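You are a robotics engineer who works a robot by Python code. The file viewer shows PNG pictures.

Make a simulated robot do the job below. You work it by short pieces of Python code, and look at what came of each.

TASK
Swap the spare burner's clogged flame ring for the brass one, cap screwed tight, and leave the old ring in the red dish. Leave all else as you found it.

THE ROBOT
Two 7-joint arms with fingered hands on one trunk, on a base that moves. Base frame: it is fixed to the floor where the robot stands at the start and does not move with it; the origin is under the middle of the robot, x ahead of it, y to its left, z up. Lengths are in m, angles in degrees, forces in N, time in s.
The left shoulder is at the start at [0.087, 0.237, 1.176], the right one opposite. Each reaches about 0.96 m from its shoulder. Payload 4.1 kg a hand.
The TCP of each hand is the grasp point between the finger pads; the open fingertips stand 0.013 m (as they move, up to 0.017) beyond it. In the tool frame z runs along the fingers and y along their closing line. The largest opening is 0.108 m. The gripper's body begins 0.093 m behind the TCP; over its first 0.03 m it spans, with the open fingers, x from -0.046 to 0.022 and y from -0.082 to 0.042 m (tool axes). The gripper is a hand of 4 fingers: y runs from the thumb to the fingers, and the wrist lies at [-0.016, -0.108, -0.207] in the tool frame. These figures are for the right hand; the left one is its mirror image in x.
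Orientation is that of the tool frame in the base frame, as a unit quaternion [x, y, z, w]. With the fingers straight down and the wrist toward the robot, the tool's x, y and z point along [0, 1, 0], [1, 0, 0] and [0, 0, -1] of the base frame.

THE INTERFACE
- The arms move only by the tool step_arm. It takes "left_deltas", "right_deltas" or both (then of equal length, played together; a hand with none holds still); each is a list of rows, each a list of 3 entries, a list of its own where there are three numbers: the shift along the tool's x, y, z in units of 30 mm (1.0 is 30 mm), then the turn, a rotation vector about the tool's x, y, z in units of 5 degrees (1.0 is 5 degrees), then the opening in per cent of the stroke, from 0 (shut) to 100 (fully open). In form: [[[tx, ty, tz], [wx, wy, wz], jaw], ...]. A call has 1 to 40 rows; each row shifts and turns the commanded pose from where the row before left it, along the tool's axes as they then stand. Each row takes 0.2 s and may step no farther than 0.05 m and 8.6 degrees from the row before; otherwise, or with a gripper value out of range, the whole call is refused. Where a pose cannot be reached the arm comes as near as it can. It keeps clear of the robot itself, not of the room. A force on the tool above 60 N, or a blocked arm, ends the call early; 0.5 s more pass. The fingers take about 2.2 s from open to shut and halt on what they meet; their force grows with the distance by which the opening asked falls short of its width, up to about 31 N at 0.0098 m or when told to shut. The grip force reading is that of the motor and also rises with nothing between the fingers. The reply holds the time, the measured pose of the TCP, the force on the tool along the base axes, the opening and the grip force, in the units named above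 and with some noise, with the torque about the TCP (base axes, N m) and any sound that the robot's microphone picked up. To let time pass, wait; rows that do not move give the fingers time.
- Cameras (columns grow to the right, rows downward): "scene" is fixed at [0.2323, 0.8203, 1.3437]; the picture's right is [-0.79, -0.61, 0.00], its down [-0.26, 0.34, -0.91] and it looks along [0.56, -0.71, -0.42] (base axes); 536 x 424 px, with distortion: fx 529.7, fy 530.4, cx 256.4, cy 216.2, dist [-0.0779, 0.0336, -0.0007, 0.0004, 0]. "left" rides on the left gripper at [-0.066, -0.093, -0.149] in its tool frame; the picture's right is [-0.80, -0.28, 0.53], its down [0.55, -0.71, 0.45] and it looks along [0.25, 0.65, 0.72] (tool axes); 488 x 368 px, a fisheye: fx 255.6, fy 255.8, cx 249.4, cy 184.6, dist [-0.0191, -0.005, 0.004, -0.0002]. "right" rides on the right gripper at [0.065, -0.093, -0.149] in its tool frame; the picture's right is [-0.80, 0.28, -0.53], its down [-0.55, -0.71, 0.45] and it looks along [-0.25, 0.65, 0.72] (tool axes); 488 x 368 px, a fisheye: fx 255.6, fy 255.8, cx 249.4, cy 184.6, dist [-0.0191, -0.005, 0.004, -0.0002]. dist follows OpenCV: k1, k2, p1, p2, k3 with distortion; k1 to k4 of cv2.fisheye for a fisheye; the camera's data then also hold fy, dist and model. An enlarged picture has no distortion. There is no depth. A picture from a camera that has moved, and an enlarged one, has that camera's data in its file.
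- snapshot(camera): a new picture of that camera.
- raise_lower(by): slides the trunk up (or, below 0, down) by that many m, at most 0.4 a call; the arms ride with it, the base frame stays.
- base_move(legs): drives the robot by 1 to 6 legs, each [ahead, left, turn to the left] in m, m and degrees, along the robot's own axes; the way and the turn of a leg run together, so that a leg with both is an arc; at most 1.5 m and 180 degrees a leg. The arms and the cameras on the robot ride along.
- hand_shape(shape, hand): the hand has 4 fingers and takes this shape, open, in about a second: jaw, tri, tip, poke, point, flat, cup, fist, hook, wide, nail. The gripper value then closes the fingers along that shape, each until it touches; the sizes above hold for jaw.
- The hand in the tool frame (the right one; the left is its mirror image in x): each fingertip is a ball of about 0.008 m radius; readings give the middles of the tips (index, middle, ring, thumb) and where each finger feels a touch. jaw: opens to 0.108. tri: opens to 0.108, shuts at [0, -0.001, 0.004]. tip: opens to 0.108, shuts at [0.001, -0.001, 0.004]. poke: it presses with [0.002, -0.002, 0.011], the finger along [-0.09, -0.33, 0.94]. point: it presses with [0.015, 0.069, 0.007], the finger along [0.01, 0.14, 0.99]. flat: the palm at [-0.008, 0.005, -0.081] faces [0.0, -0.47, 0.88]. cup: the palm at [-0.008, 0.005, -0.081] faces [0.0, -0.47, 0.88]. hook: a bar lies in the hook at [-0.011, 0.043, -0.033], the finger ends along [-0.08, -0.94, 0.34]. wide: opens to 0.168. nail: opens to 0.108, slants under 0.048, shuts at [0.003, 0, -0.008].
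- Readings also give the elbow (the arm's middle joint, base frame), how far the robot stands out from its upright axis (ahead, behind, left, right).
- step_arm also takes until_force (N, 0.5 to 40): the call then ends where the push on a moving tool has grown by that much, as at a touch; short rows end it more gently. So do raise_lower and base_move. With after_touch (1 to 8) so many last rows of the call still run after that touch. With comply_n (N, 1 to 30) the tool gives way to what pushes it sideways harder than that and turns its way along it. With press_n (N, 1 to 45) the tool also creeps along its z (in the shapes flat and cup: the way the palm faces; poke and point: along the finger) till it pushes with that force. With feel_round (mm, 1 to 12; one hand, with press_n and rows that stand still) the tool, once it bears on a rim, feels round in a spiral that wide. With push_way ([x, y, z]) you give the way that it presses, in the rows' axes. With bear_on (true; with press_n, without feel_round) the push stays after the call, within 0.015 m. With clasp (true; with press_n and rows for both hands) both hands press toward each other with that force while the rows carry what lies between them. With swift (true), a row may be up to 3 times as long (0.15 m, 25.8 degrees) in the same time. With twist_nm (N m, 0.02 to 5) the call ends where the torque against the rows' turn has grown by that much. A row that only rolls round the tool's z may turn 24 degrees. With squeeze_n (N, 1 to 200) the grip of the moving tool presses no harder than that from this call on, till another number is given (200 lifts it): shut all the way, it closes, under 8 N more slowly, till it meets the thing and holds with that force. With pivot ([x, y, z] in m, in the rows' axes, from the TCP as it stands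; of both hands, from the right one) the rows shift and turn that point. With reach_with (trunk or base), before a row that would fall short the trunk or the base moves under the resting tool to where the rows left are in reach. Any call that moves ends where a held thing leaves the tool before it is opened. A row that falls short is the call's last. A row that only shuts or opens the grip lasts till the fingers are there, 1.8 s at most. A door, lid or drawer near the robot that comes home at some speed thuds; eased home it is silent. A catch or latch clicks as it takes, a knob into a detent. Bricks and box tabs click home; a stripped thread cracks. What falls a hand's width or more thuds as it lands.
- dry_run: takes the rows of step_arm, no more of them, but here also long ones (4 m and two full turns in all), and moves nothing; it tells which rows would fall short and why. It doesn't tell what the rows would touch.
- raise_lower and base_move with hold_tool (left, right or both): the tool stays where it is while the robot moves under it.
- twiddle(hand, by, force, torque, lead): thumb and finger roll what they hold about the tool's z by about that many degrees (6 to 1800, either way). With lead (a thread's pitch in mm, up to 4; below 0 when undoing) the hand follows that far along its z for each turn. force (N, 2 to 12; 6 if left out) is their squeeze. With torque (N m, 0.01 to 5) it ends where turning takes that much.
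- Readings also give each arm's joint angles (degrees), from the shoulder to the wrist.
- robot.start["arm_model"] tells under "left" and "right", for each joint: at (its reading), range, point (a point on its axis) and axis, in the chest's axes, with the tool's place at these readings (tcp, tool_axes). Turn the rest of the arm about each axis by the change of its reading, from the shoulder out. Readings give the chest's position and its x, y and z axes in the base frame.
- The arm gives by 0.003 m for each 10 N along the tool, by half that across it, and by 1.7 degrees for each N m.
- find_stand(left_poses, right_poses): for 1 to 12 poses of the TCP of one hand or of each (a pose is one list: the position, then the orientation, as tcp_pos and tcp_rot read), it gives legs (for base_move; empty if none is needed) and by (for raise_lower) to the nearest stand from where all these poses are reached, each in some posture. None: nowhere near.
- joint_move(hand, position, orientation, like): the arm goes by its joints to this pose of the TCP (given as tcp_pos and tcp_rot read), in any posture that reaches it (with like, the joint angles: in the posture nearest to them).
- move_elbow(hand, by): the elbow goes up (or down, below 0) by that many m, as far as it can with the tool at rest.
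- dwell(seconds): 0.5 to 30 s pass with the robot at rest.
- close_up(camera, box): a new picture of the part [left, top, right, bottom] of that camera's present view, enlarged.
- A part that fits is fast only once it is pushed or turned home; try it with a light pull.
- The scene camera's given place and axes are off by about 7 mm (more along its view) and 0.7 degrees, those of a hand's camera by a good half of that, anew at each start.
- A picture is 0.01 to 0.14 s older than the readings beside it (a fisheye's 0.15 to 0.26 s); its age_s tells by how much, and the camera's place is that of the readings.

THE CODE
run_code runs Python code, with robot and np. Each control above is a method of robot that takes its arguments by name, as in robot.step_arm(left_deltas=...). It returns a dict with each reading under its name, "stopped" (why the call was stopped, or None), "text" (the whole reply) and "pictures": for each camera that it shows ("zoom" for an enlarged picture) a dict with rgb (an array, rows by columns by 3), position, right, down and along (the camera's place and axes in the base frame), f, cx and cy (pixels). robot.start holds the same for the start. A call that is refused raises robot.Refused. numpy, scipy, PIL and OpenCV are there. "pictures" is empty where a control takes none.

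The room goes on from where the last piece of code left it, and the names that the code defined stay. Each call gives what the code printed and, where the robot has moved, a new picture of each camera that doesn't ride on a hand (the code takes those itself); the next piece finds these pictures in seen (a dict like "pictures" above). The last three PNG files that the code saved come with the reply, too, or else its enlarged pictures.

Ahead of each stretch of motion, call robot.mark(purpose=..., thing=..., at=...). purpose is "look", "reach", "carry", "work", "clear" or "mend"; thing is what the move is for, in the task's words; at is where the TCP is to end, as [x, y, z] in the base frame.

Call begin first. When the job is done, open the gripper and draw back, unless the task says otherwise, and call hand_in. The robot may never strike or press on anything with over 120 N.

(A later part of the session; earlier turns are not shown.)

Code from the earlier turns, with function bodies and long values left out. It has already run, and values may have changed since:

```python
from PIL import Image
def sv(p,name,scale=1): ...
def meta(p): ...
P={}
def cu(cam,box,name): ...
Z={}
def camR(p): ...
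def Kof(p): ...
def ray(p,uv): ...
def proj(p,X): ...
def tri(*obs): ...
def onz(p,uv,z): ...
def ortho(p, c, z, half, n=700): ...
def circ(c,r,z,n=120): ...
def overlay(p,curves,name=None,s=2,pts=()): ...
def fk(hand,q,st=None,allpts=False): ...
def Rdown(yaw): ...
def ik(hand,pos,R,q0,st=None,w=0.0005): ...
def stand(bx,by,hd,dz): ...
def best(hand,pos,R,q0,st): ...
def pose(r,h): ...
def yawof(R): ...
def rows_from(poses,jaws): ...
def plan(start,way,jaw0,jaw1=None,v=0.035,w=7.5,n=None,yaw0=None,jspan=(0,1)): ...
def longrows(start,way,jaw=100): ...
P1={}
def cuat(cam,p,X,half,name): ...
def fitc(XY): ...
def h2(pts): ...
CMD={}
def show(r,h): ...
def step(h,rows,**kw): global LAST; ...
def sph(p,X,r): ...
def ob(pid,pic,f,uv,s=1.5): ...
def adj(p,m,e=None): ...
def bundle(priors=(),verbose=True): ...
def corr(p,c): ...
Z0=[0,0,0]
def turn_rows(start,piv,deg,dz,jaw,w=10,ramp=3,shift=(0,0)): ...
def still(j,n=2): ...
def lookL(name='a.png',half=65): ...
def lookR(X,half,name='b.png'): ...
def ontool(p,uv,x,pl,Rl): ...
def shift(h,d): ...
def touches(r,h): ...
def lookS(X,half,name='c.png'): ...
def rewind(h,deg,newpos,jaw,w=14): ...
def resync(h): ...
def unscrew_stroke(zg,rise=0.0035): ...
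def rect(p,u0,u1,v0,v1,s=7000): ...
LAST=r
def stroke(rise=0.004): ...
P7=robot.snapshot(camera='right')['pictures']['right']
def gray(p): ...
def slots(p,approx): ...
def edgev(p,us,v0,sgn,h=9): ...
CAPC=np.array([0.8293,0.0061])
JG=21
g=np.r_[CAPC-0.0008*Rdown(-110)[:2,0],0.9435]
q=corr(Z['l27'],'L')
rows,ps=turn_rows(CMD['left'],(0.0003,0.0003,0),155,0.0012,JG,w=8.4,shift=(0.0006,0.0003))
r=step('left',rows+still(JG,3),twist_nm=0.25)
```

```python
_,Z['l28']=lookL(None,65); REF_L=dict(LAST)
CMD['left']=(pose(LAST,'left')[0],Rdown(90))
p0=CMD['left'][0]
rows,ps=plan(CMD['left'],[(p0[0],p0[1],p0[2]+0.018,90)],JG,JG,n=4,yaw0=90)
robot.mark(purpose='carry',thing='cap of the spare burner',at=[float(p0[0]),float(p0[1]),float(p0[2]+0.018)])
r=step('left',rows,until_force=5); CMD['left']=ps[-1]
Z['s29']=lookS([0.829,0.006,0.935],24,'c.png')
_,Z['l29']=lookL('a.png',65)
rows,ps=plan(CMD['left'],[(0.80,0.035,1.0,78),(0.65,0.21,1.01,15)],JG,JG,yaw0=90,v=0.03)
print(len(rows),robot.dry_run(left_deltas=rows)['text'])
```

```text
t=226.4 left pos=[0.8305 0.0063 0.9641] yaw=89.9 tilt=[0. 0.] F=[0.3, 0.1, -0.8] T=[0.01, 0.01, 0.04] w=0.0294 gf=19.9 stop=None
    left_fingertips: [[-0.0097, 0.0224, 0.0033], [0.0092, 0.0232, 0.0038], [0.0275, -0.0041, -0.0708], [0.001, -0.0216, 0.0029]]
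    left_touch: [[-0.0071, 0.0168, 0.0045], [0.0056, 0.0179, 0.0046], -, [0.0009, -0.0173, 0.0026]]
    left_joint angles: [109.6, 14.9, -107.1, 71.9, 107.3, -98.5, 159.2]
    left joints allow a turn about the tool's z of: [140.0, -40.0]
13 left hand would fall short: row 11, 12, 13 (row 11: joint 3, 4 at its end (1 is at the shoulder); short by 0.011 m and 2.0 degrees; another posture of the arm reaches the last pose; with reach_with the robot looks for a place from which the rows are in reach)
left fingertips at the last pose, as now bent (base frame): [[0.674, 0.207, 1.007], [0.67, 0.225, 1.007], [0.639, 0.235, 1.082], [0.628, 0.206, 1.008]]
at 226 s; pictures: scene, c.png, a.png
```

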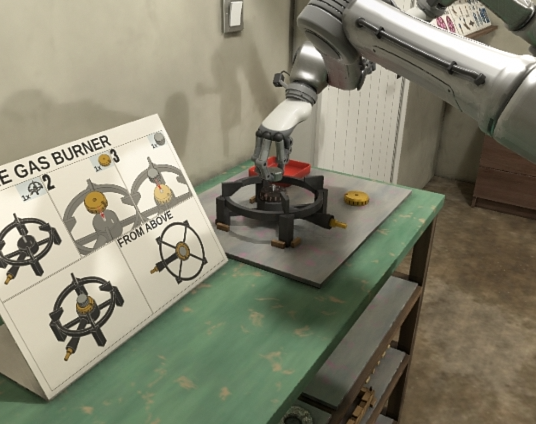

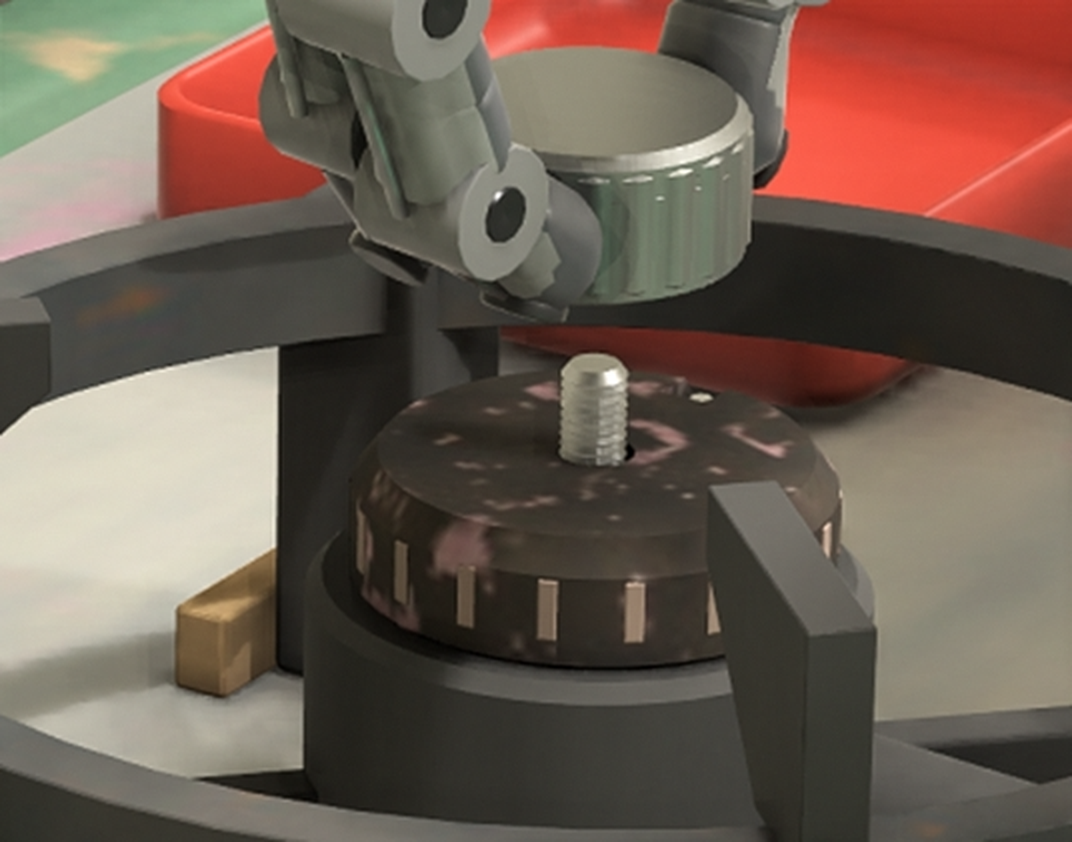

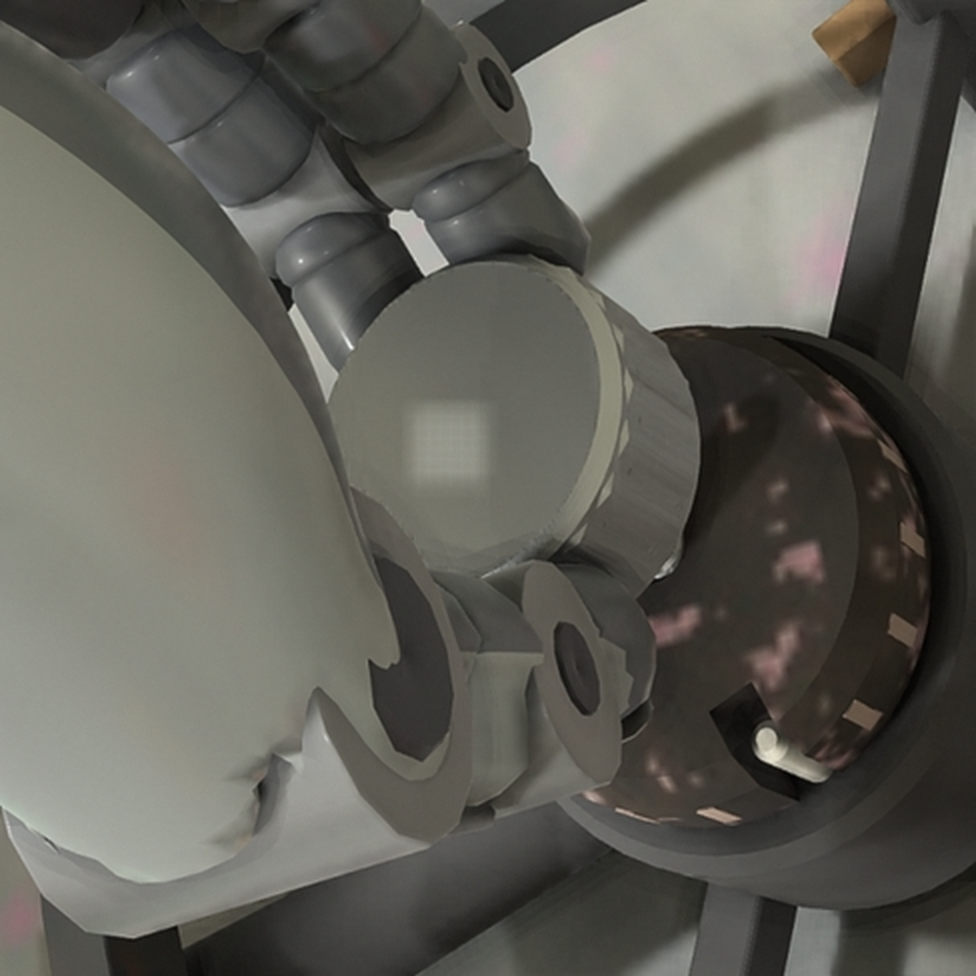

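```python
q=corr(Z['l29'],'L')
pinL=onz(q,h2((766,739)),0.9238); print('pin',pinL,np.degrees(np.arctan2(*(pinL[:2]-CAPC)[::-1])),np.linalg.norm(pinL[:2]-CAPC))
q=corr(Z['r25'],'R')
pinR=onz(q,h2((773,665)),0.9238); print('pin',pinR,np.degrees(np.arctan2(*(pinR[:2]-CAPC)[::-1])),np.linalg.norm(pinR[:2]-CAPC))
print(tri((corr(Z['l29'],'L'),h2((766,739))),(q,h2((773,665))),(corr(Z['s29'],'S'),h2((701,398)))))
for park in [(0.68,0.28,1.02,0),(0.70,0.27,1.02,0),(0.68,0.25,1.03,-15),(0.70,0.30,1.02,10)]:
    rowsL,psL=plan(CMD['left'],[(0.80,0.04,1.0,76),park],JG,JG,yaw0=90,v=0.03)
    print(park,len(rowsL),robot.dry_run(left_deltas=rowsL)['text'].split('\n')[0])
```

```text
pin [ 0.8301 -0.0172  0.9238] -88.01224932202068 0.02333507385397628
pin [ 0.8329 -0.0186  0.9238] -81.73425185330085 0.025008214609434653
(array([ 0.8314, -0.0188,  0.9255]), array([0.0011, 0.0011, 0.0004]))
(0.68, 0.28, 1.02, 0) 15 every row is in reach
(0.7, 0.27, 1.02, 0) 15 every row is in reach
(0.68, 0.25, 1.03, -15) 17 every row is in reach
(0.7, 0.3, 1.02, 10) 14 every row is in reach
at 226 s; pictures: scene
```

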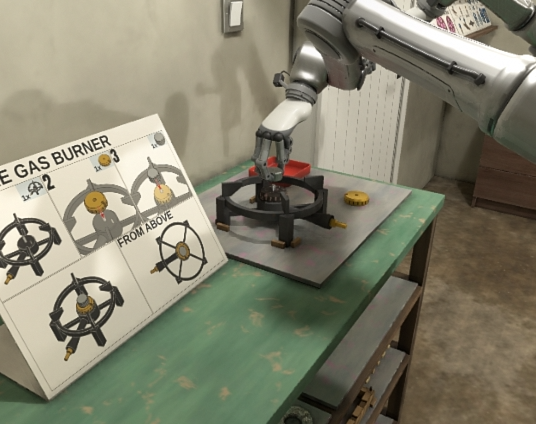

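```python
park=(0.68,0.27,1.02,-10)
rowsL,psL=plan(CMD['left'],[(0.80,0.04,1.0,76),park],JG,JG,yaw0=90,v=0.03)
CMD['right']=(pose(LAST,'right')[0],Rdown(0))
tR=(0.829,0.006,0.972,-85)
rowsR,psR=plan(CMD['right'],[(0.80,-0.10,1.05,-58),tR],100,72,v=0.03,w=7.5,jspan=(0.3,0.9))
lag=5
rowsR=still(100,lag)+rowsR; psR=[psR[0]]*lag+psR
n=max(len(rowsL),len(rowsR)); rowsL=rowsL+still(JG,n-len(rowsL)); psL=psL+[psL[-1]]*(n+1-len(psL))
def skel(ps,h):
    p,R=ps; s=1 if h=='right' else -1
    w=np.array([-0.016*s,-0.108,-0.207]); c=np.array([0.065*s,-0.093,-0.149])
    return np.array([p+R@(w*a) for a in np.linspace(0,1,6)]+[p+R@c,p+R@np.array([0,0.07,0])])
print([round(np.linalg.norm(skel(a,'left')[:,None]-skel(b,'right')[None],axis=2).min(),2) for a,b in zip(psL,psR)])
d=robot.dry_run(left_deltas=rowsL,right_deltas=rowsR)['text']; print(n,d)
if d.startswith('every row'):
    robot.mark(purpose='reach',thing='clogged flame ring',at=list(tR[:3]))
    r=robot.hand_shape(shape='tri',hand='right')
    r=robot.step_arm(left_deltas=rowsL,right_deltas=rowsR); LAST=r; show(r,'left'); show(r,'right')
    CMD['left']=psL[-1]; CMD['right']=psR[-1]
    P8=robot.snapshot(camera='right')['pictures']['right']; sv(P8,'a.png',2)
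    Z['r30']=cuat('right',P8,[0.829,0.006,0.925],50,'b.png')
    P9=robot.snapshot(camera='left')['pictures']['left']
    Z['l30']=cuat('left',P9,[0.829,0.006,0.935],30,'c.png')
```

```text
[np.float64(0.21), np.float64(0.21), np.float64(0.23), np.float64(0.23), np.float64(0.23), np.float64(0.25), np.float64(0.25), np.float64(0.25), np.float64(0.22), np.float64(0.21), np.float64(0.2), np.float64(0.21), np.float64(0.23), np.float64(0.25), np.float64(0.27), np.float64(0.27), np.float64(0.27), np.float64(0.26), np.float64(0.24), np.float64(0.22), np.float64(0.21)]
20 every row is in reach
left fingertips at the last pose, as now bent (base frame): [[0.7, 0.257, 1.017], [0.704, 0.276, 1.017], [0.68, 0.298, 1.092], [0.658, 0.275, 1.018]]
right fingertips at the last pose, as now bent (base frame): [[0.842, -0.053, 0.97], [0.823, -0.056, 0.97], [0.805, -0.057, 0.974], [0.815, 0.067, 0.972]]
t=232.6 left pos=[0.6793 0.2713 1.0192] yaw=-10.0 tilt=[-0.15  0.18] F=[0.3, 0.3, -0.8] T=[0.01, -0.01, -0.05] w=0.0288 gf=19.2 stop=None
    left_fingertips: [[-0.0098, 0.0213, 0.0034], [0.0099, 0.0221, 0.0047], [0.0275, -0.0041, -0.0708], [0.001, -0.0216, 0.0029]]
    left_touch: [[-0.0081, 0.0171, 0.0042], [0.0066, 0.0181, 0.0047], -, [0.0008, -0.0172, 0.0031]]
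    left_joint angles: [115.3, 90.0, -124.4, 143.6, 50.7, -48.5, 81.5]
    left joints allow a turn about the tool's z of: [30.0, -20.0]
    right joints allow a turn about the tool's z of: [30.0, -130.0]
t=232.6 right pos=[0.8278 0.0071 0.9749] yaw=-85.1 tilt=[-0.12  0.11] F=[0.5, -0.3, 0.1] T=[0.02, 0.03, 0.01] w=0.0803 gf=0.0 stop=None
    right_fingertips: [[0.0101, 0.0457, 0.0047], [-0.0099, 0.0462, 0.0045], [-0.0274, -0.0082, -0.0599], [-0.0047, -0.0458, 0.0037]]
    right_joint angles: [103.1, 13.9, -96.4, 47.8, -91.0, 106.5, -46.4]
    left joints allow a turn about the tool's z of: [30.0, -20.0]
    right joints allow a turn about the tool's z of: [30.0, -130.0]
at 233 s; pictures: scene, a.png, b.png, c.png
```

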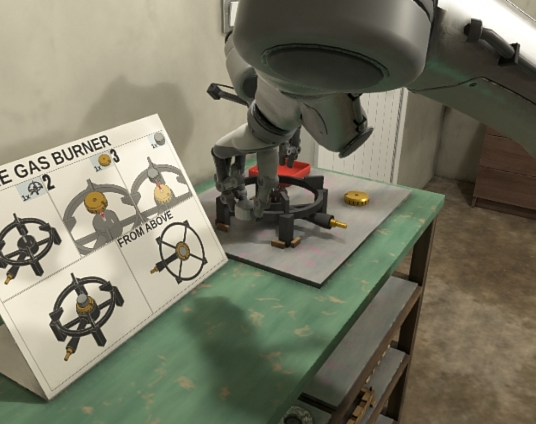

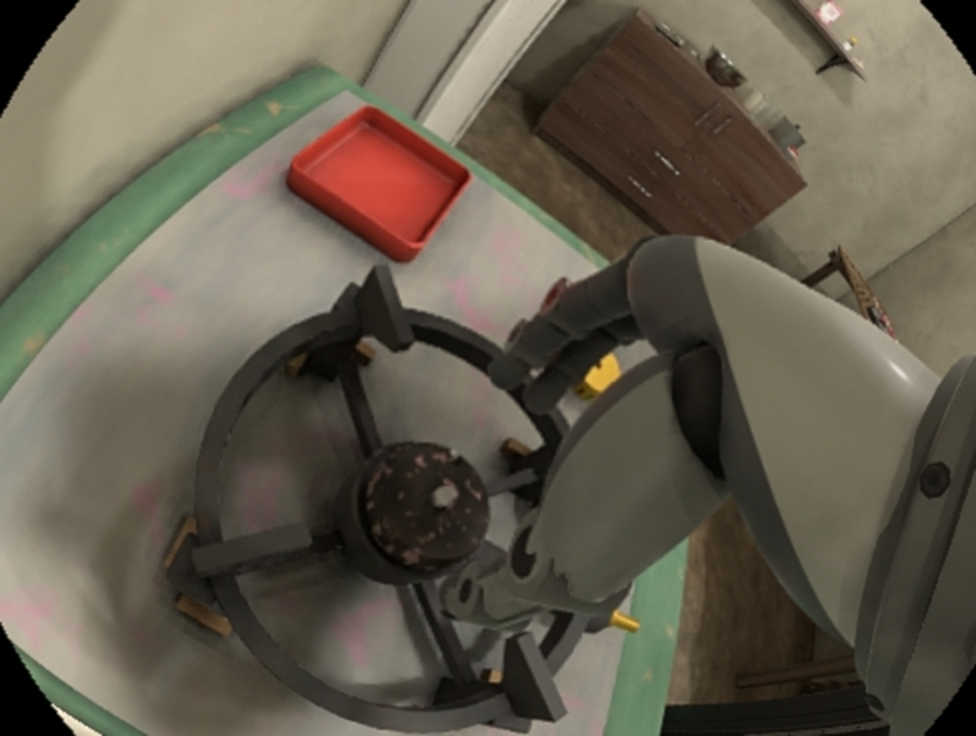

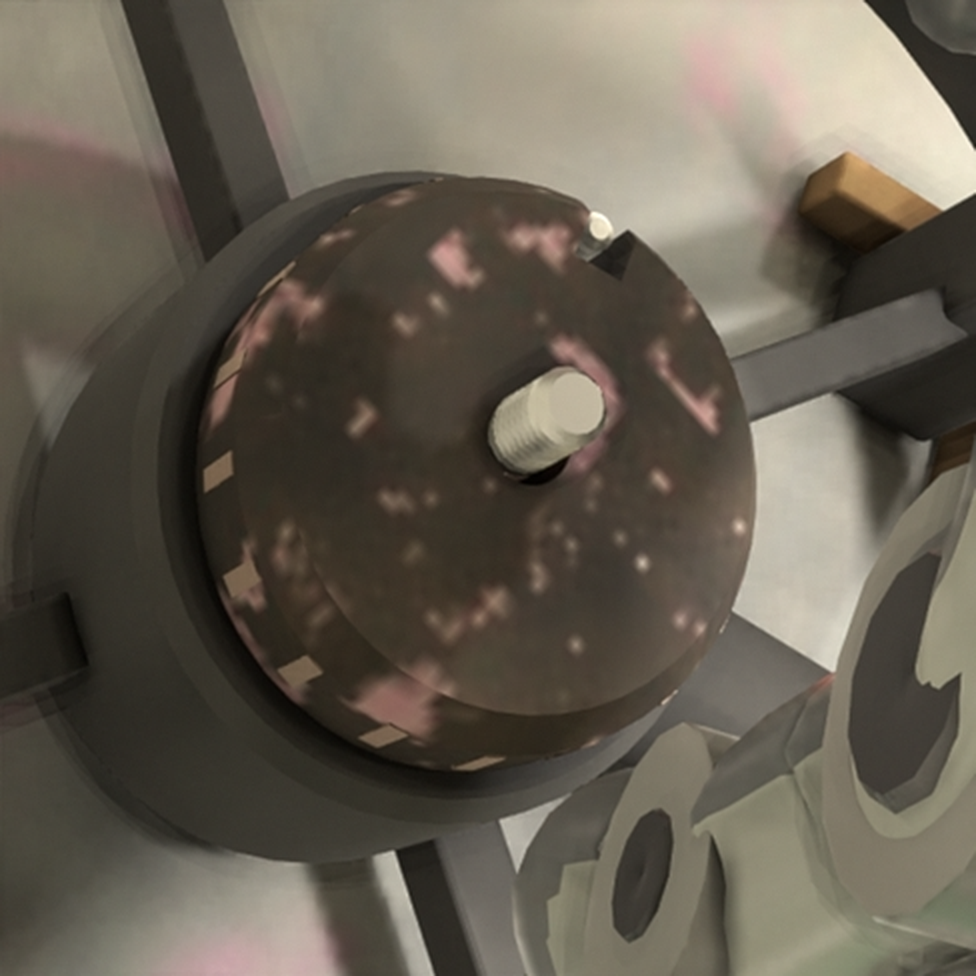

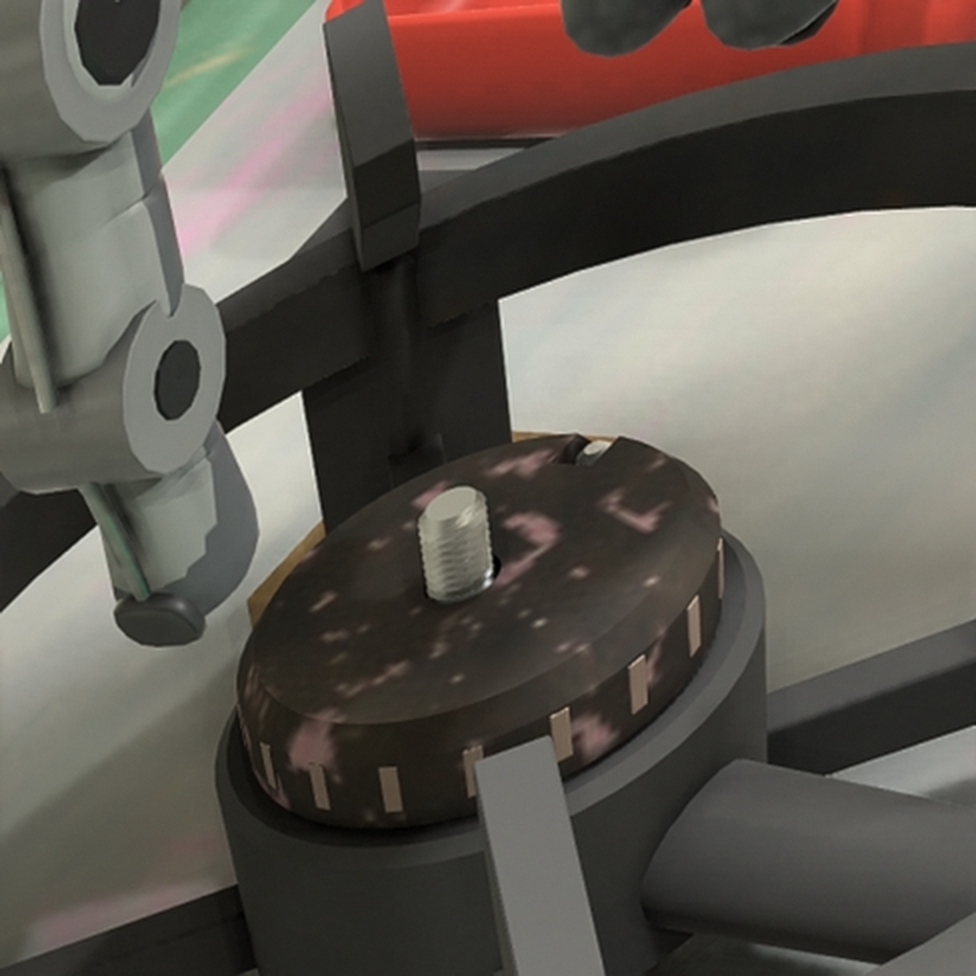

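```python
ob('S1',Z['s29'],'stud',h2((594,363)),1.5);ob('L30',Z['l30'],'stud',h2((452,503)),1.5);ob('R30',Z['r30'],'stud',h2((577,402)),1.5)
ob('S1',Z['s29'],'pin2',h2((701,398)),1.5);ob('L29',Z['l29'],'pin2',h2((766,739)),1.5);ob('L30',Z['l30'],'pin2',h2((596,449)),1.5);ob('R25',Z['r25'],'pin2',h2((773,665)),1.5);ob('R30',Z['r30'],'pin2',h2((600,227)),1.5)
ob('L25',Z['l25'],'cap2',proj(corr(Z['l25'],'L'),[0.8293,0.0061,0.950])[0]+[-2.0,-0.6],1.2)
ob('R25',Z['r25'],'cap2',proj(corr(Z['r25'],'R'),[0.829,0.0063,0.950])[0]+[0.5,0],2)
ob('S1',Z['s25'],'cap2',proj(corr(Z['s25'],'S'),[0.829,0.0063,0.950])[0],1.5)
# board corners and dish corners after the shift
ob('R24',P7,'mfr',h2((462,300)),1.0);ob('R30',P8,'mfr',h2((347,90)),1.0)
ob('R24',P7,'tfr',h2((495,298)),1.0);ob('R30',P8,'tfr',h2((322,63)),1.0);ob('R1',P1['right'],'tfr',h2((495,298)),1.0);ob('R0',P['right'],'tfr',h2((522,235)),1.0)
M,E,X=bundle(priors=[('cap',2,0.9440,0.001)])
pr,Rr=pose(LAST,'right'); tips=np.array(LAST['right_fingertips'])@Rr.T+pr
z=cuat('right',P8,pr+[0,0,-0.02],80,None); q=corr(z,'R')
overlay(q,[sph(q,tips[i],0.006) for i in (0,1,3)]+[circ(X['stud'],0.0255,X['stud'][2]-0.0105)],'a.png')
z=cuat('left',P9,pr+[0,0,-0.02],42,None); q=corr(z,'L')
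overlay(q,[sph(q,tips[i],0.006) for i in (0,1,3)]+[circ(X['stud'],0.0255,X['stud'][2]-0.0105)],'b.png')
```

```text
cost 31.089440782431783 65
L [-1.5872  1.5424  6.4547] [ 0.0195 -0.1351  0.0898]
R [-0.3794  0.7223 -0.0473] [-0.0041  0.0174 -0.1101]
S [ 0.7328  0.6847 -0.9218] [-0.1553 -0.3566 -0.3757]
L0 [-0.2  0.2 -0.1] [0.02 0.02 0.07]
L1 [-0.1  0.   0.3] [-0.01 -0.07  0.  ]
L2 [-0.2 -0.1  0.4] [-0.03 -0.04 -0.02]
L25 [ 0.2  0.1 -0. ] [-0.01  0.02 -0.01]
L29 [ 0.2  0.1 -0.1] [-0.01  0.03 -0.01]
L30 [-0.  -0.1 -0.1] [ 0.04  0.02 -0.02]
R0 [ 0.3 -0.1 -0. ] [-0.    0.09  0.04]
R1 [-0.2  0.1  0.2] [ 0.    0.   -0.06]
R24 [-0.1 -0.1 -0. ] [ 0.03 -0.03 -0.  ]
R25 [-0.1 -0.1 -0.1] [ 0.02 -0.03  0.02]
R3 [-0.1  0.1 -0.1] [-0.02 -0.05 -0.01]
R30 [0.1 0.1 0. ] [-0.03  0.01 -0.01]
S0 [ 0.  0. -0.] [-0.02 -0.01 -0.02]
S1 [-0. -0.  0.] [ 0.01 -0.01  0.  ]
brass [ 0.736  -0.2241  0.8684] [0.0008 0.0009 0.0013]
cap [ 0.8172 -0.013   0.9448] [0.0007 0.0007 0.0009]
cap2 [0.8288 0.007  0.9506] [0.0006 0.0006 0.0013]
mfl [1.0217 0.176  0.8528] [0.0054 0.0043 0.005 ]
mfr [ 1.0841 -0.307   0.8588] [0.003  0.0033 0.0035]
mnl [0.6088 0.1272 0.8505] [0.0013 0.0015 0.0034]
mnr [ 0.6644 -0.3749  0.8559] [0.0016 0.0021 0.0032]
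noz [ 0.6504 -0.0329  0.8889] [0.0008 0.0008 0.0013]
pin [ 0.8204 -0.0384  0.9238] [0.0015 0.0013 0.0022]
pin2 [ 0.8317 -0.0186  0.9255] [0.0005 0.0006 0.0013]
pnl [0.7655 0.0279 0.9496] [0.0006 0.0006 0.001 ]
pnr [ 0.7761 -0.0651  0.9495] [0.0006 0.0007 0.0009]
stud [0.829  0.0067 0.9386] [0.0006 0.0006 0.0013]
tfr [ 1.1447 -0.3459  0.8421] [0.0034 0.0026 0.0033]
at 233 s; pictures: a.png, b.png
```

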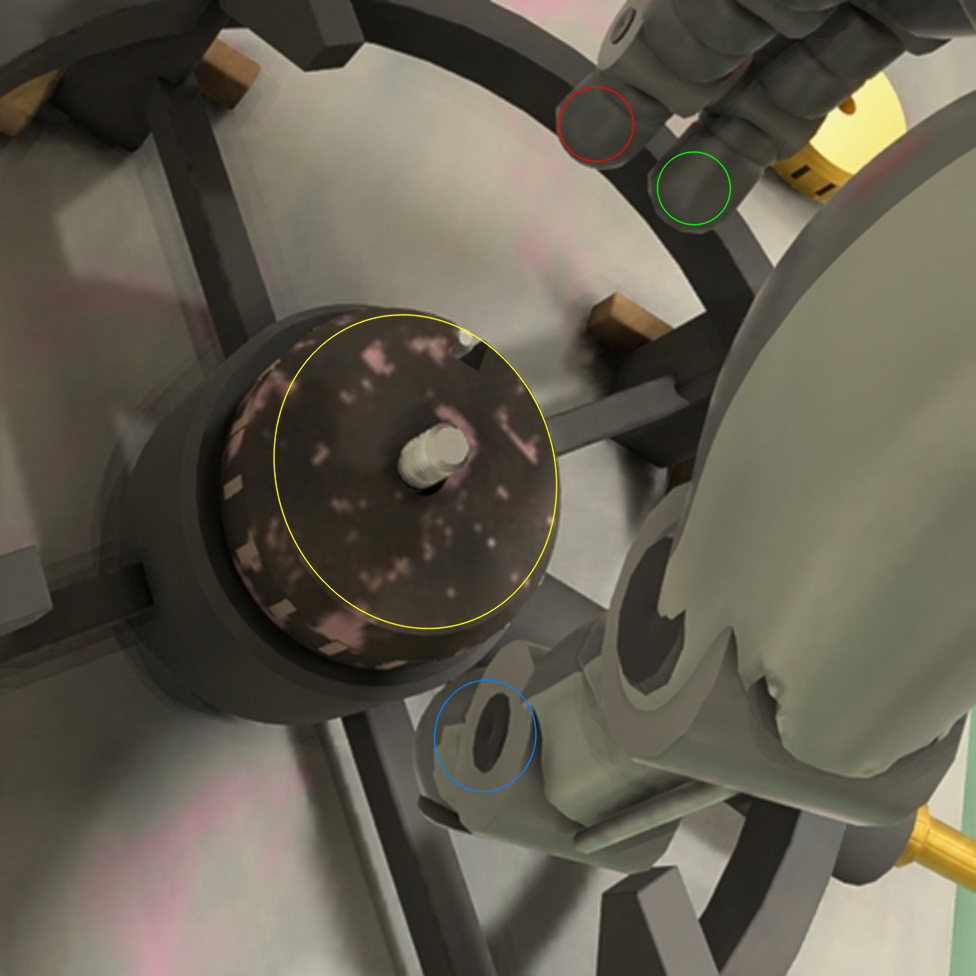

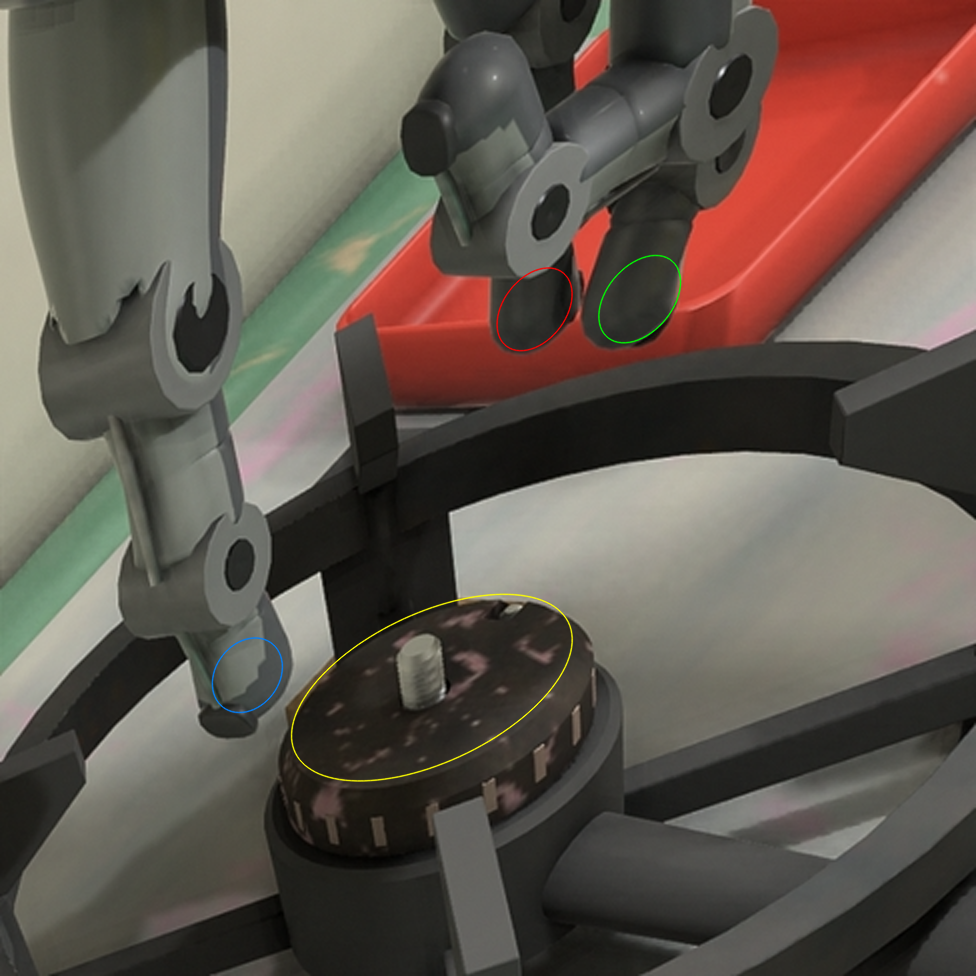

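```python
STUD=X['stud'].copy(); PIN=X['pin2'].copy()
CMD['right']=(pose(LAST,'right')[0],Rdown(-85))
g=(0.8293,0.0068,0.9225,-85)
rows,ps=plan(CMD['right'],[(g[0],g[1],0.945,-85),g],72,66,n=10,yaw0=-85)
robot.mark(purpose='reach',thing='clogged flame ring',at=list(g[:3]))
r=step('right',rows,until_force=4); CMD['right']=ps[-1]
JR=39
if not r['stopped']:
    r=step('right',[[Z0,Z0,JR]]+still(JR,2))
    print(fitc(touches(r,'right')))
def lookRh(name='a.png',half=70):
    p=robot.snapshot(camera='right')['pictures']['right']
    return cuat('right',p,pose(LAST,'right')[0],half,name)
def lookLx(X,half=28,name='b.png'):
    p=robot.snapshot(camera='left')['pictures']['left']
    return cuat('left',p,X,half,name)
Z['r31']=lookRh(); Z['l31']=lookLx([0.829,0.006,0.93]); REF_R=dict(LAST)
```

```text
t=235.5 right pos=[0.831  0.0052 0.92  ] yaw=-85.1 tilt=[-0.23  0.1 ] F=[0.1, -0.8, 0.2] T=[-0.02, 0.0, 0.01] w=0.0718 gf=0.1 stop=None
    right_fingertips: [[0.0094, 0.043, 0.0041], [-0.0103, 0.0428, 0.0035], [-0.0274, -0.0082, -0.0599], [-0.0046, -0.0431, 0.0027]]
    right_joint angles: [98.9, 11.6, -97.9, 45.9, -92.6, 103.0, -45.3]
    right joints allow a turn about the tool's z of: [30.0, -130.0]
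t=237.4 right pos=[0.8299 0.005  0.9225] yaw=-85.0 tilt=[-0.1  -0.35] F=[-0.8, -1.6, 1.3] T=[-0.14, 0.01, 0.0] w=0.0474 gf=14.5 stop=None
    right_mean force: [-0.28, -1.08, 0.47]
    right_fingertips: [[0.009, 0.0318, 0.0032], [-0.0101, 0.0326, 0.0042], [-0.0274, -0.007, -0.0689], [-0.0032, -0.0338, 0.0034]]
    right_touch: [[0.0083, 0.0262, 0.0037], [-0.0066, 0.0296, 0.0079], -, [-0.0017, -0.0291, 0.0023]]
    right_joint angles: [99.0, 11.5, -98.0, 45.9, -92.6, 103.3, -45.3]
    right joints allow a turn about the tool's z of: [30.0, -130.0]
(array([-0.0055,  0.0001]), np.float64(0.029482523034887475), np.float64(2.8327915739802466e-18))
at 237 s; pictures: scene, a.png, b.png
```

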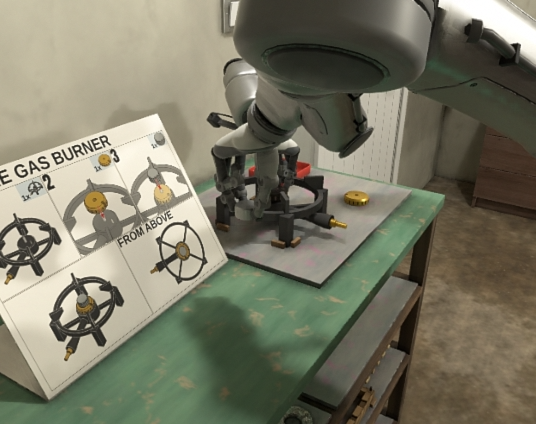

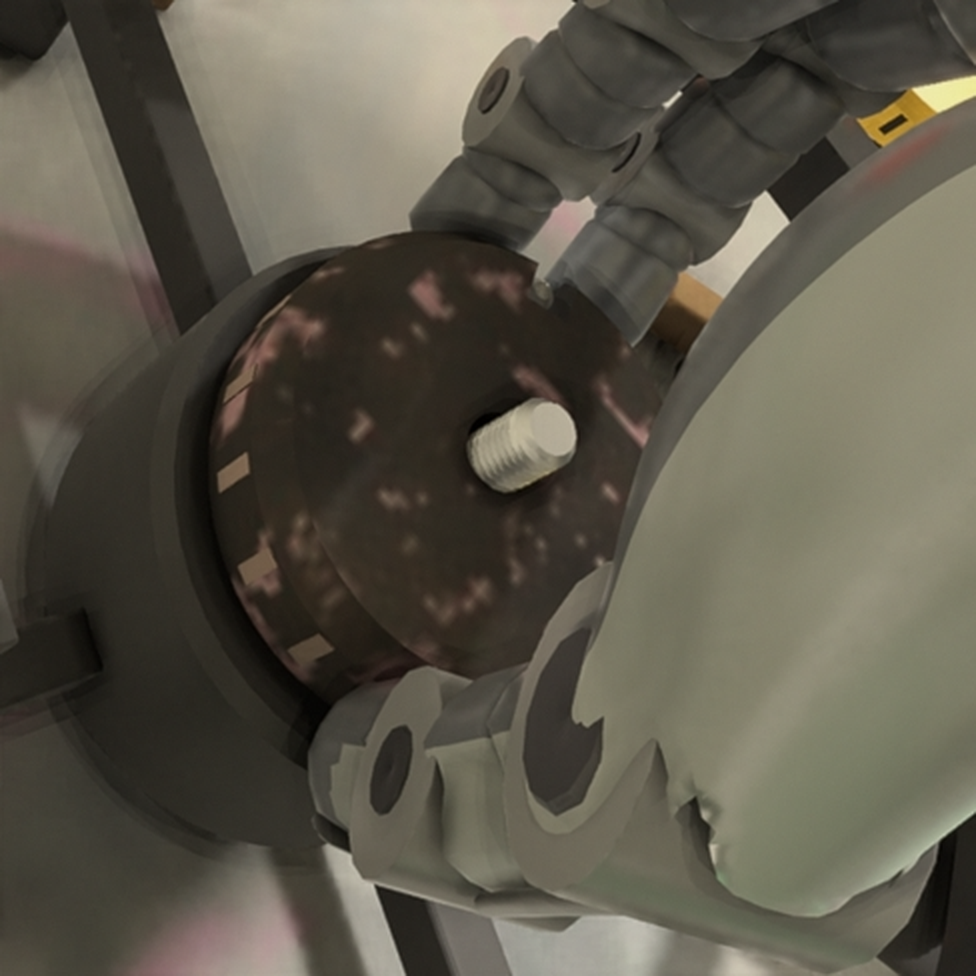

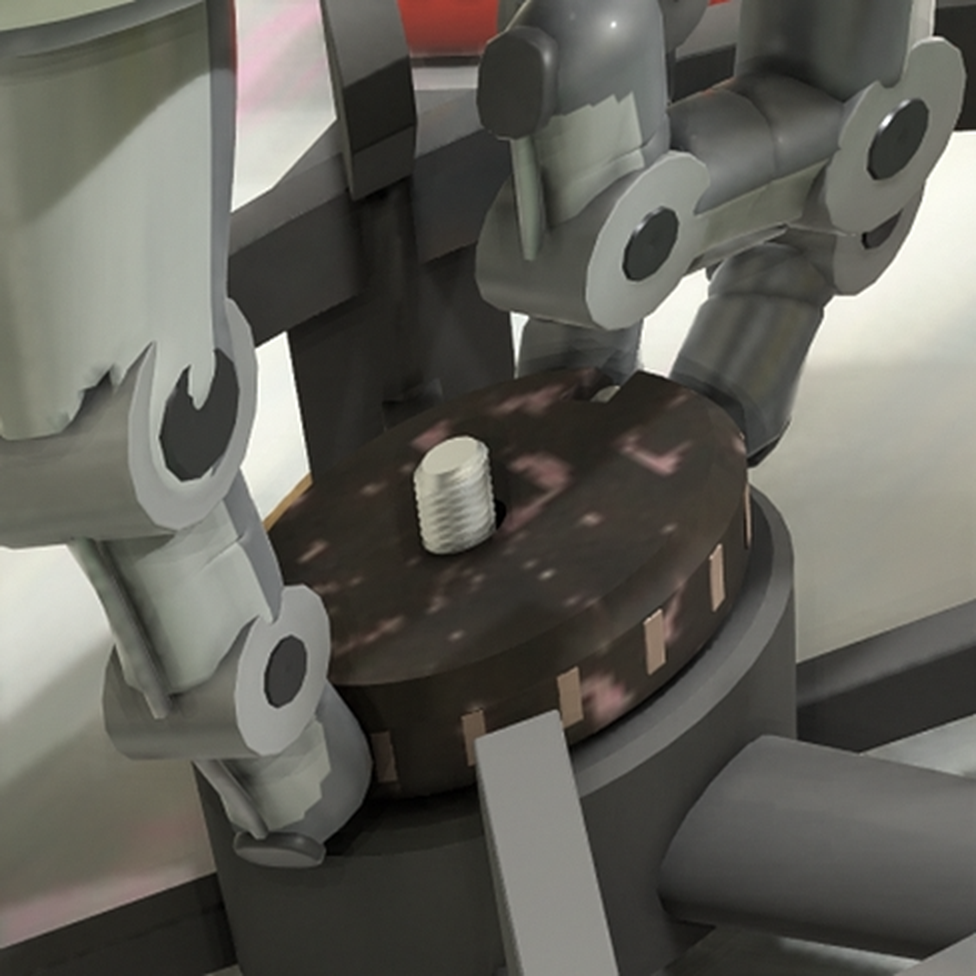

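```python
CMD['right']=(np.array([0.8305,0.0057,0.9196]),Rdown(-85))
g=(0.8300,0.0058,0.972,-85)
rows,ps=plan(CMD['right'],[g],JR,JR,n=10,yaw0=-85)
robot.mark(purpose='carry',thing='clogged flame ring',at=list(g[:3]))
r=step('right',rows+still(JR,1),until_force=9); CMD['right']=ps[-1]
Z['r32']=lookRh(); Z['l32']=lookLx([0.829,0.006,0.945],32); REF_R2=dict(LAST)
```

```text
t=240.4 right pos=[0.8279 0.0063 0.9741] yaw=-85.0 tilt=[-0.11 -0.01] F=[-0.5, 0.3, -1.2] T=[-0.01, 0.03, 0.0] w=0.0476 gf=15.7 stop=None
    right_fingertips: [[0.0084, 0.031, 0.0037], [-0.0105, 0.0313, 0.0041], [-0.0271, -0.0054, -0.0704], [-0.0028, -0.0351, 0.0032]]
    right_touch: [[0.0076, 0.0253, 0.0041], [-0.0082, 0.0263, 0.0044], -, [-0.0018, -0.0293, 0.0027]]
    right_joint angles: [103.0, 13.9, -96.5, 47.7, -90.9, 106.4, -46.4]
    right joints allow a turn about the tool's z of: [30.0, -130.0]
at 240 s; pictures: scene, a.png, b.png
```

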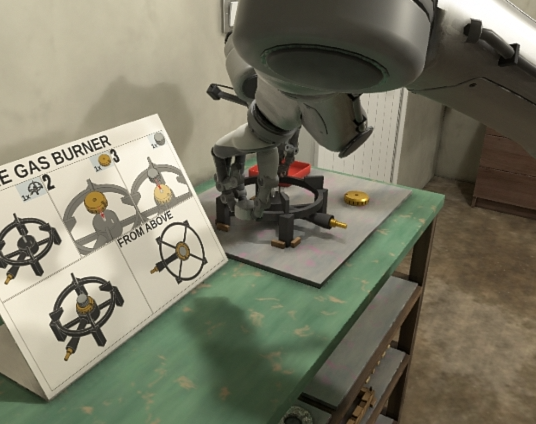

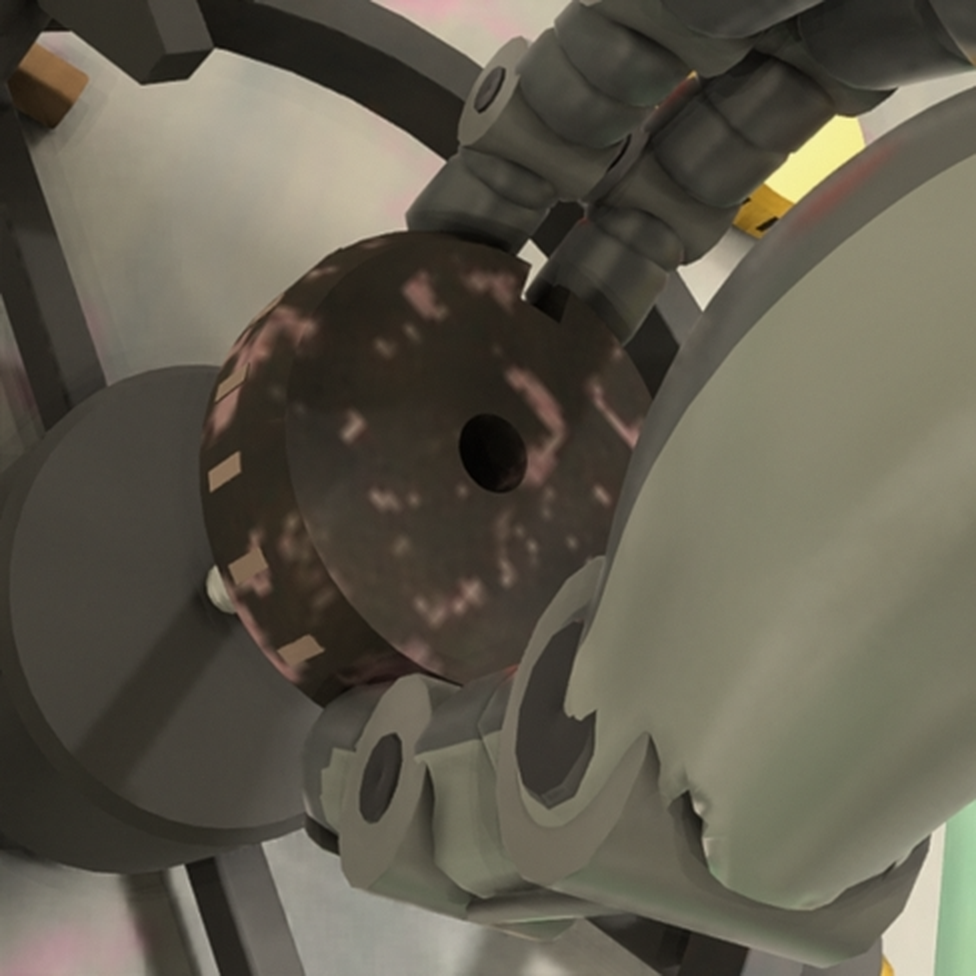

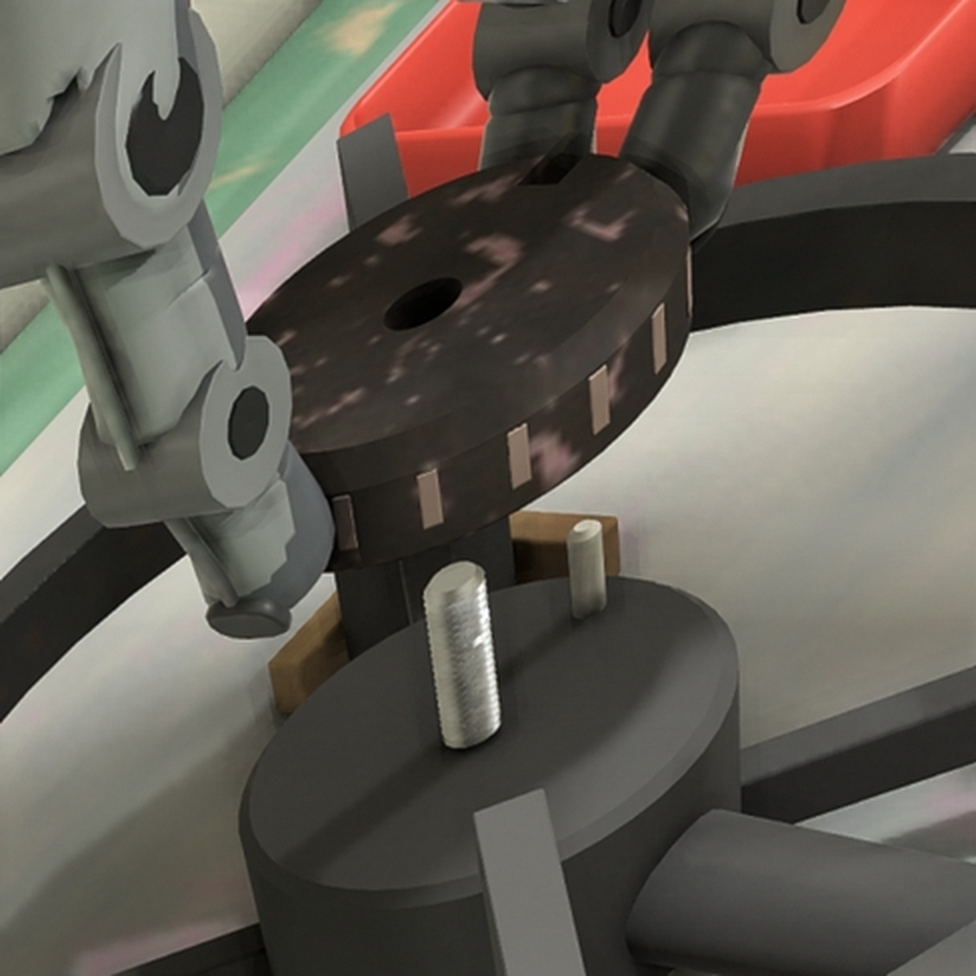

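```python
P10=robot.snapshot(camera='right')['pictures']['right']
Z['r_dish2']=cuat('right',P10,[0.975,-0.215,0.87],50,None)
P11=robot.snapshot(camera='left')['pictures']['left']
Z['l_dish2']=cuat('left',P11,[0.975,-0.215,0.87],30,None)
def grid(im,half):
    n=im.shape[0]; im=im.copy()
    for k in np.arange(-half,half+1e-6,0.02):
        i=int(round((half-k)/(2*half)*(n-1))); c=(255,255,255) if abs(k)<1e-6 else (0,0,255)
        im[i,::3]=c; im[::3,i]=c
    return im
a=grid(ortho(corr(Z['r_dish2'],'R'),[0.975,-0.215],0.882,0.1,500),0.1)
b=grid(ortho(corr(P7,'R'),[0.975,-0.215],0.882,0.1,500),0.1)
c=grid(ortho(corr(Z['l_dish2'],'L'),[0.975,-0.215],0.882,0.1,500),0.1)
Image.fromarray(np.hstack([a,b,c])).save('a.png')
print('brass',onz(corr(P7,'R'),h2((224.5,489)),0.8684),onz(corr(P7,'R'),h2((227,462)),0.8684))
Z['l_brass2']=cuat('left',P11,[0.75,-0.2,0.865],20,'b.png')
```

```text
brass [ 0.7445 -0.2045  0.8684] [ 0.7652 -0.1944  0.8684]
at 240 s; pictures: a.png, b.png
```

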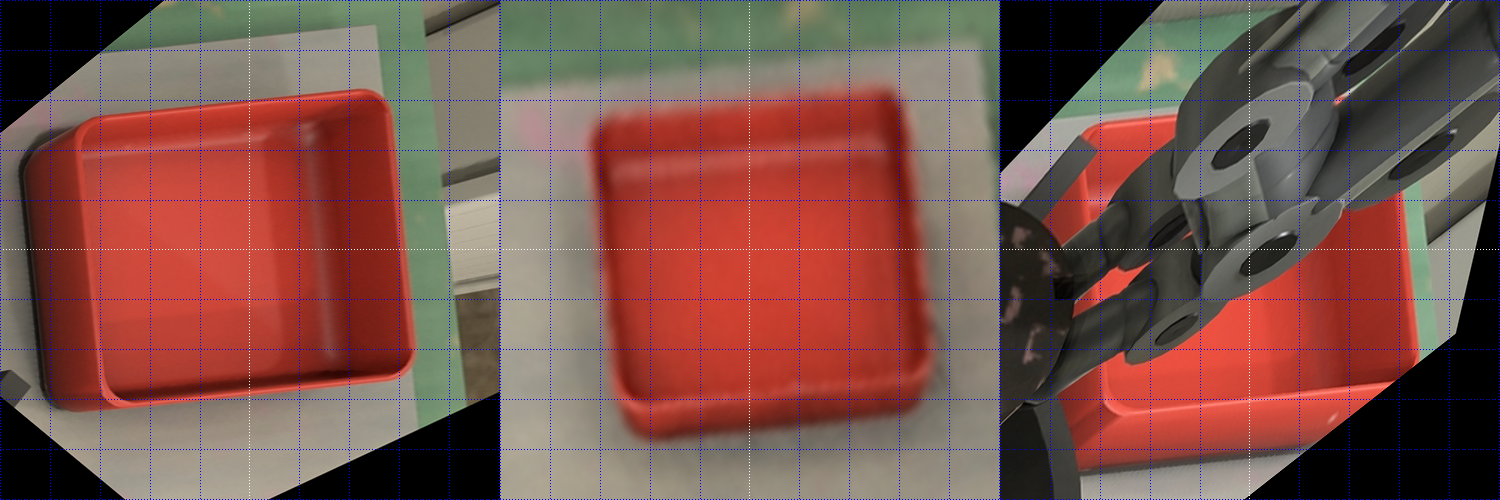

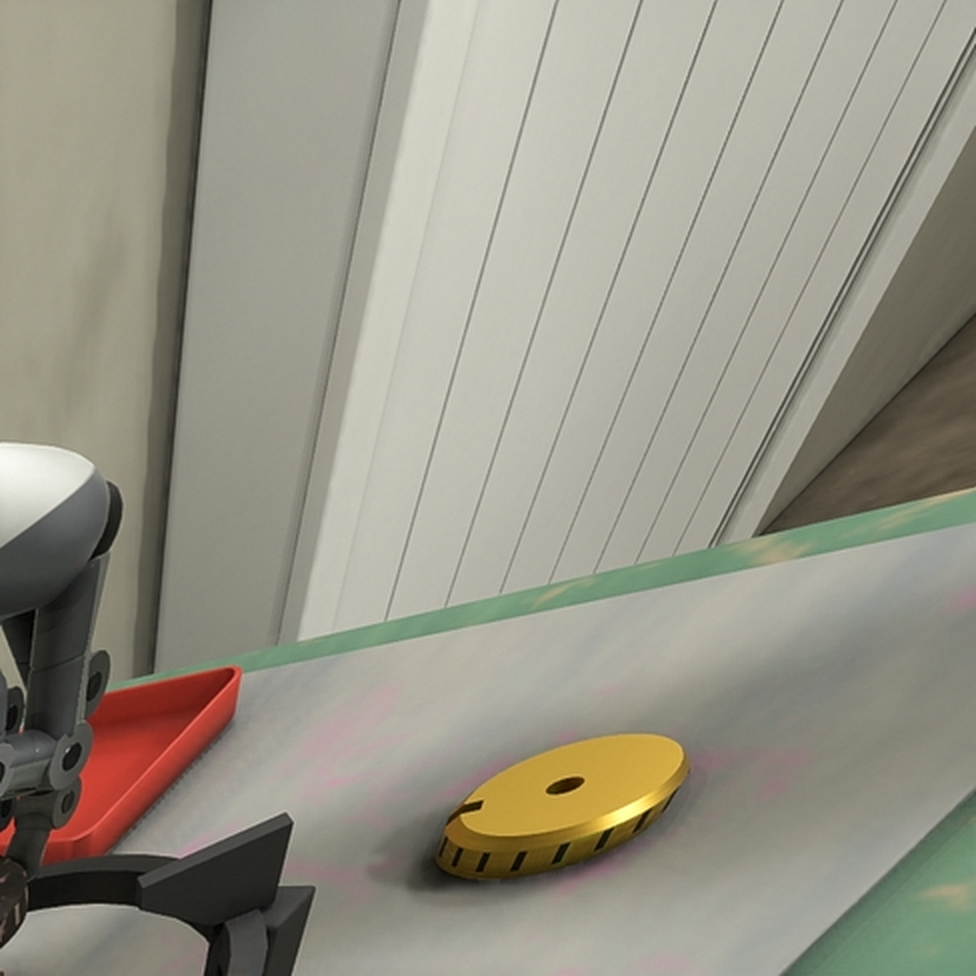

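```python
D=(0.974,-0.219)
rows,ps=plan(CMD['right'],[(0.90,-0.11,0.99,-62),(0.968,-0.21,0.935,-44),(D[0],D[1],0.885,-42)],JR,JR,yaw0=-85,v=0.028)
rows2,ps2=plan(ps[-1],[(D[0],D[1],0.863,-42)],JR,JR,n=8,yaw0=-42)
d=robot.dry_run(right_deltas=rows+rows2)['text']; print(len(rows),d)
if d.startswith('every row'):
    robot.mark(purpose='carry',thing='clogged flame ring',at=[D[0],D[1],0.868])
    r=step('right',rows); CMD['right']=ps[-1]
    Z['r33']=lookRh('a.png',110)
```

```text
14 every row is in reach
right fingertips at the last pose, as now bent (base frame): [[1.001, -0.232, 0.861], [0.988, -0.247, 0.861], [0.95, -0.235, 0.935], [0.944, -0.197, 0.862]]
t=243.7 right pos=[ 0.9702 -0.218   0.8874] yaw=-42.2 tilt=[-0.12 -0.3 ] F=[-0.2, -0.2, -1.0] T=[-0.01, 0.04, -0.03] w=0.0476 gf=16.3 stop=None
    right_fingertips: [[0.0084, 0.031, 0.0037], [-0.0105, 0.0313, 0.0041], [-0.0271, -0.0054, -0.0704], [-0.0028, -0.0351, 0.0032]]
    right_touch: [[0.0084, 0.0264, 0.0035], [-0.0081, 0.026, 0.0042], -, [-0.002, -0.0292, 0.0029]]
    right_joint angles: [90.7, 36.4, -100.0, 51.6, -107.1, 65.9, -95.2]
    right joints allow a turn about the tool's z of: [40.0, -50.0]
at 244 s; pictures: scene, a.png
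```

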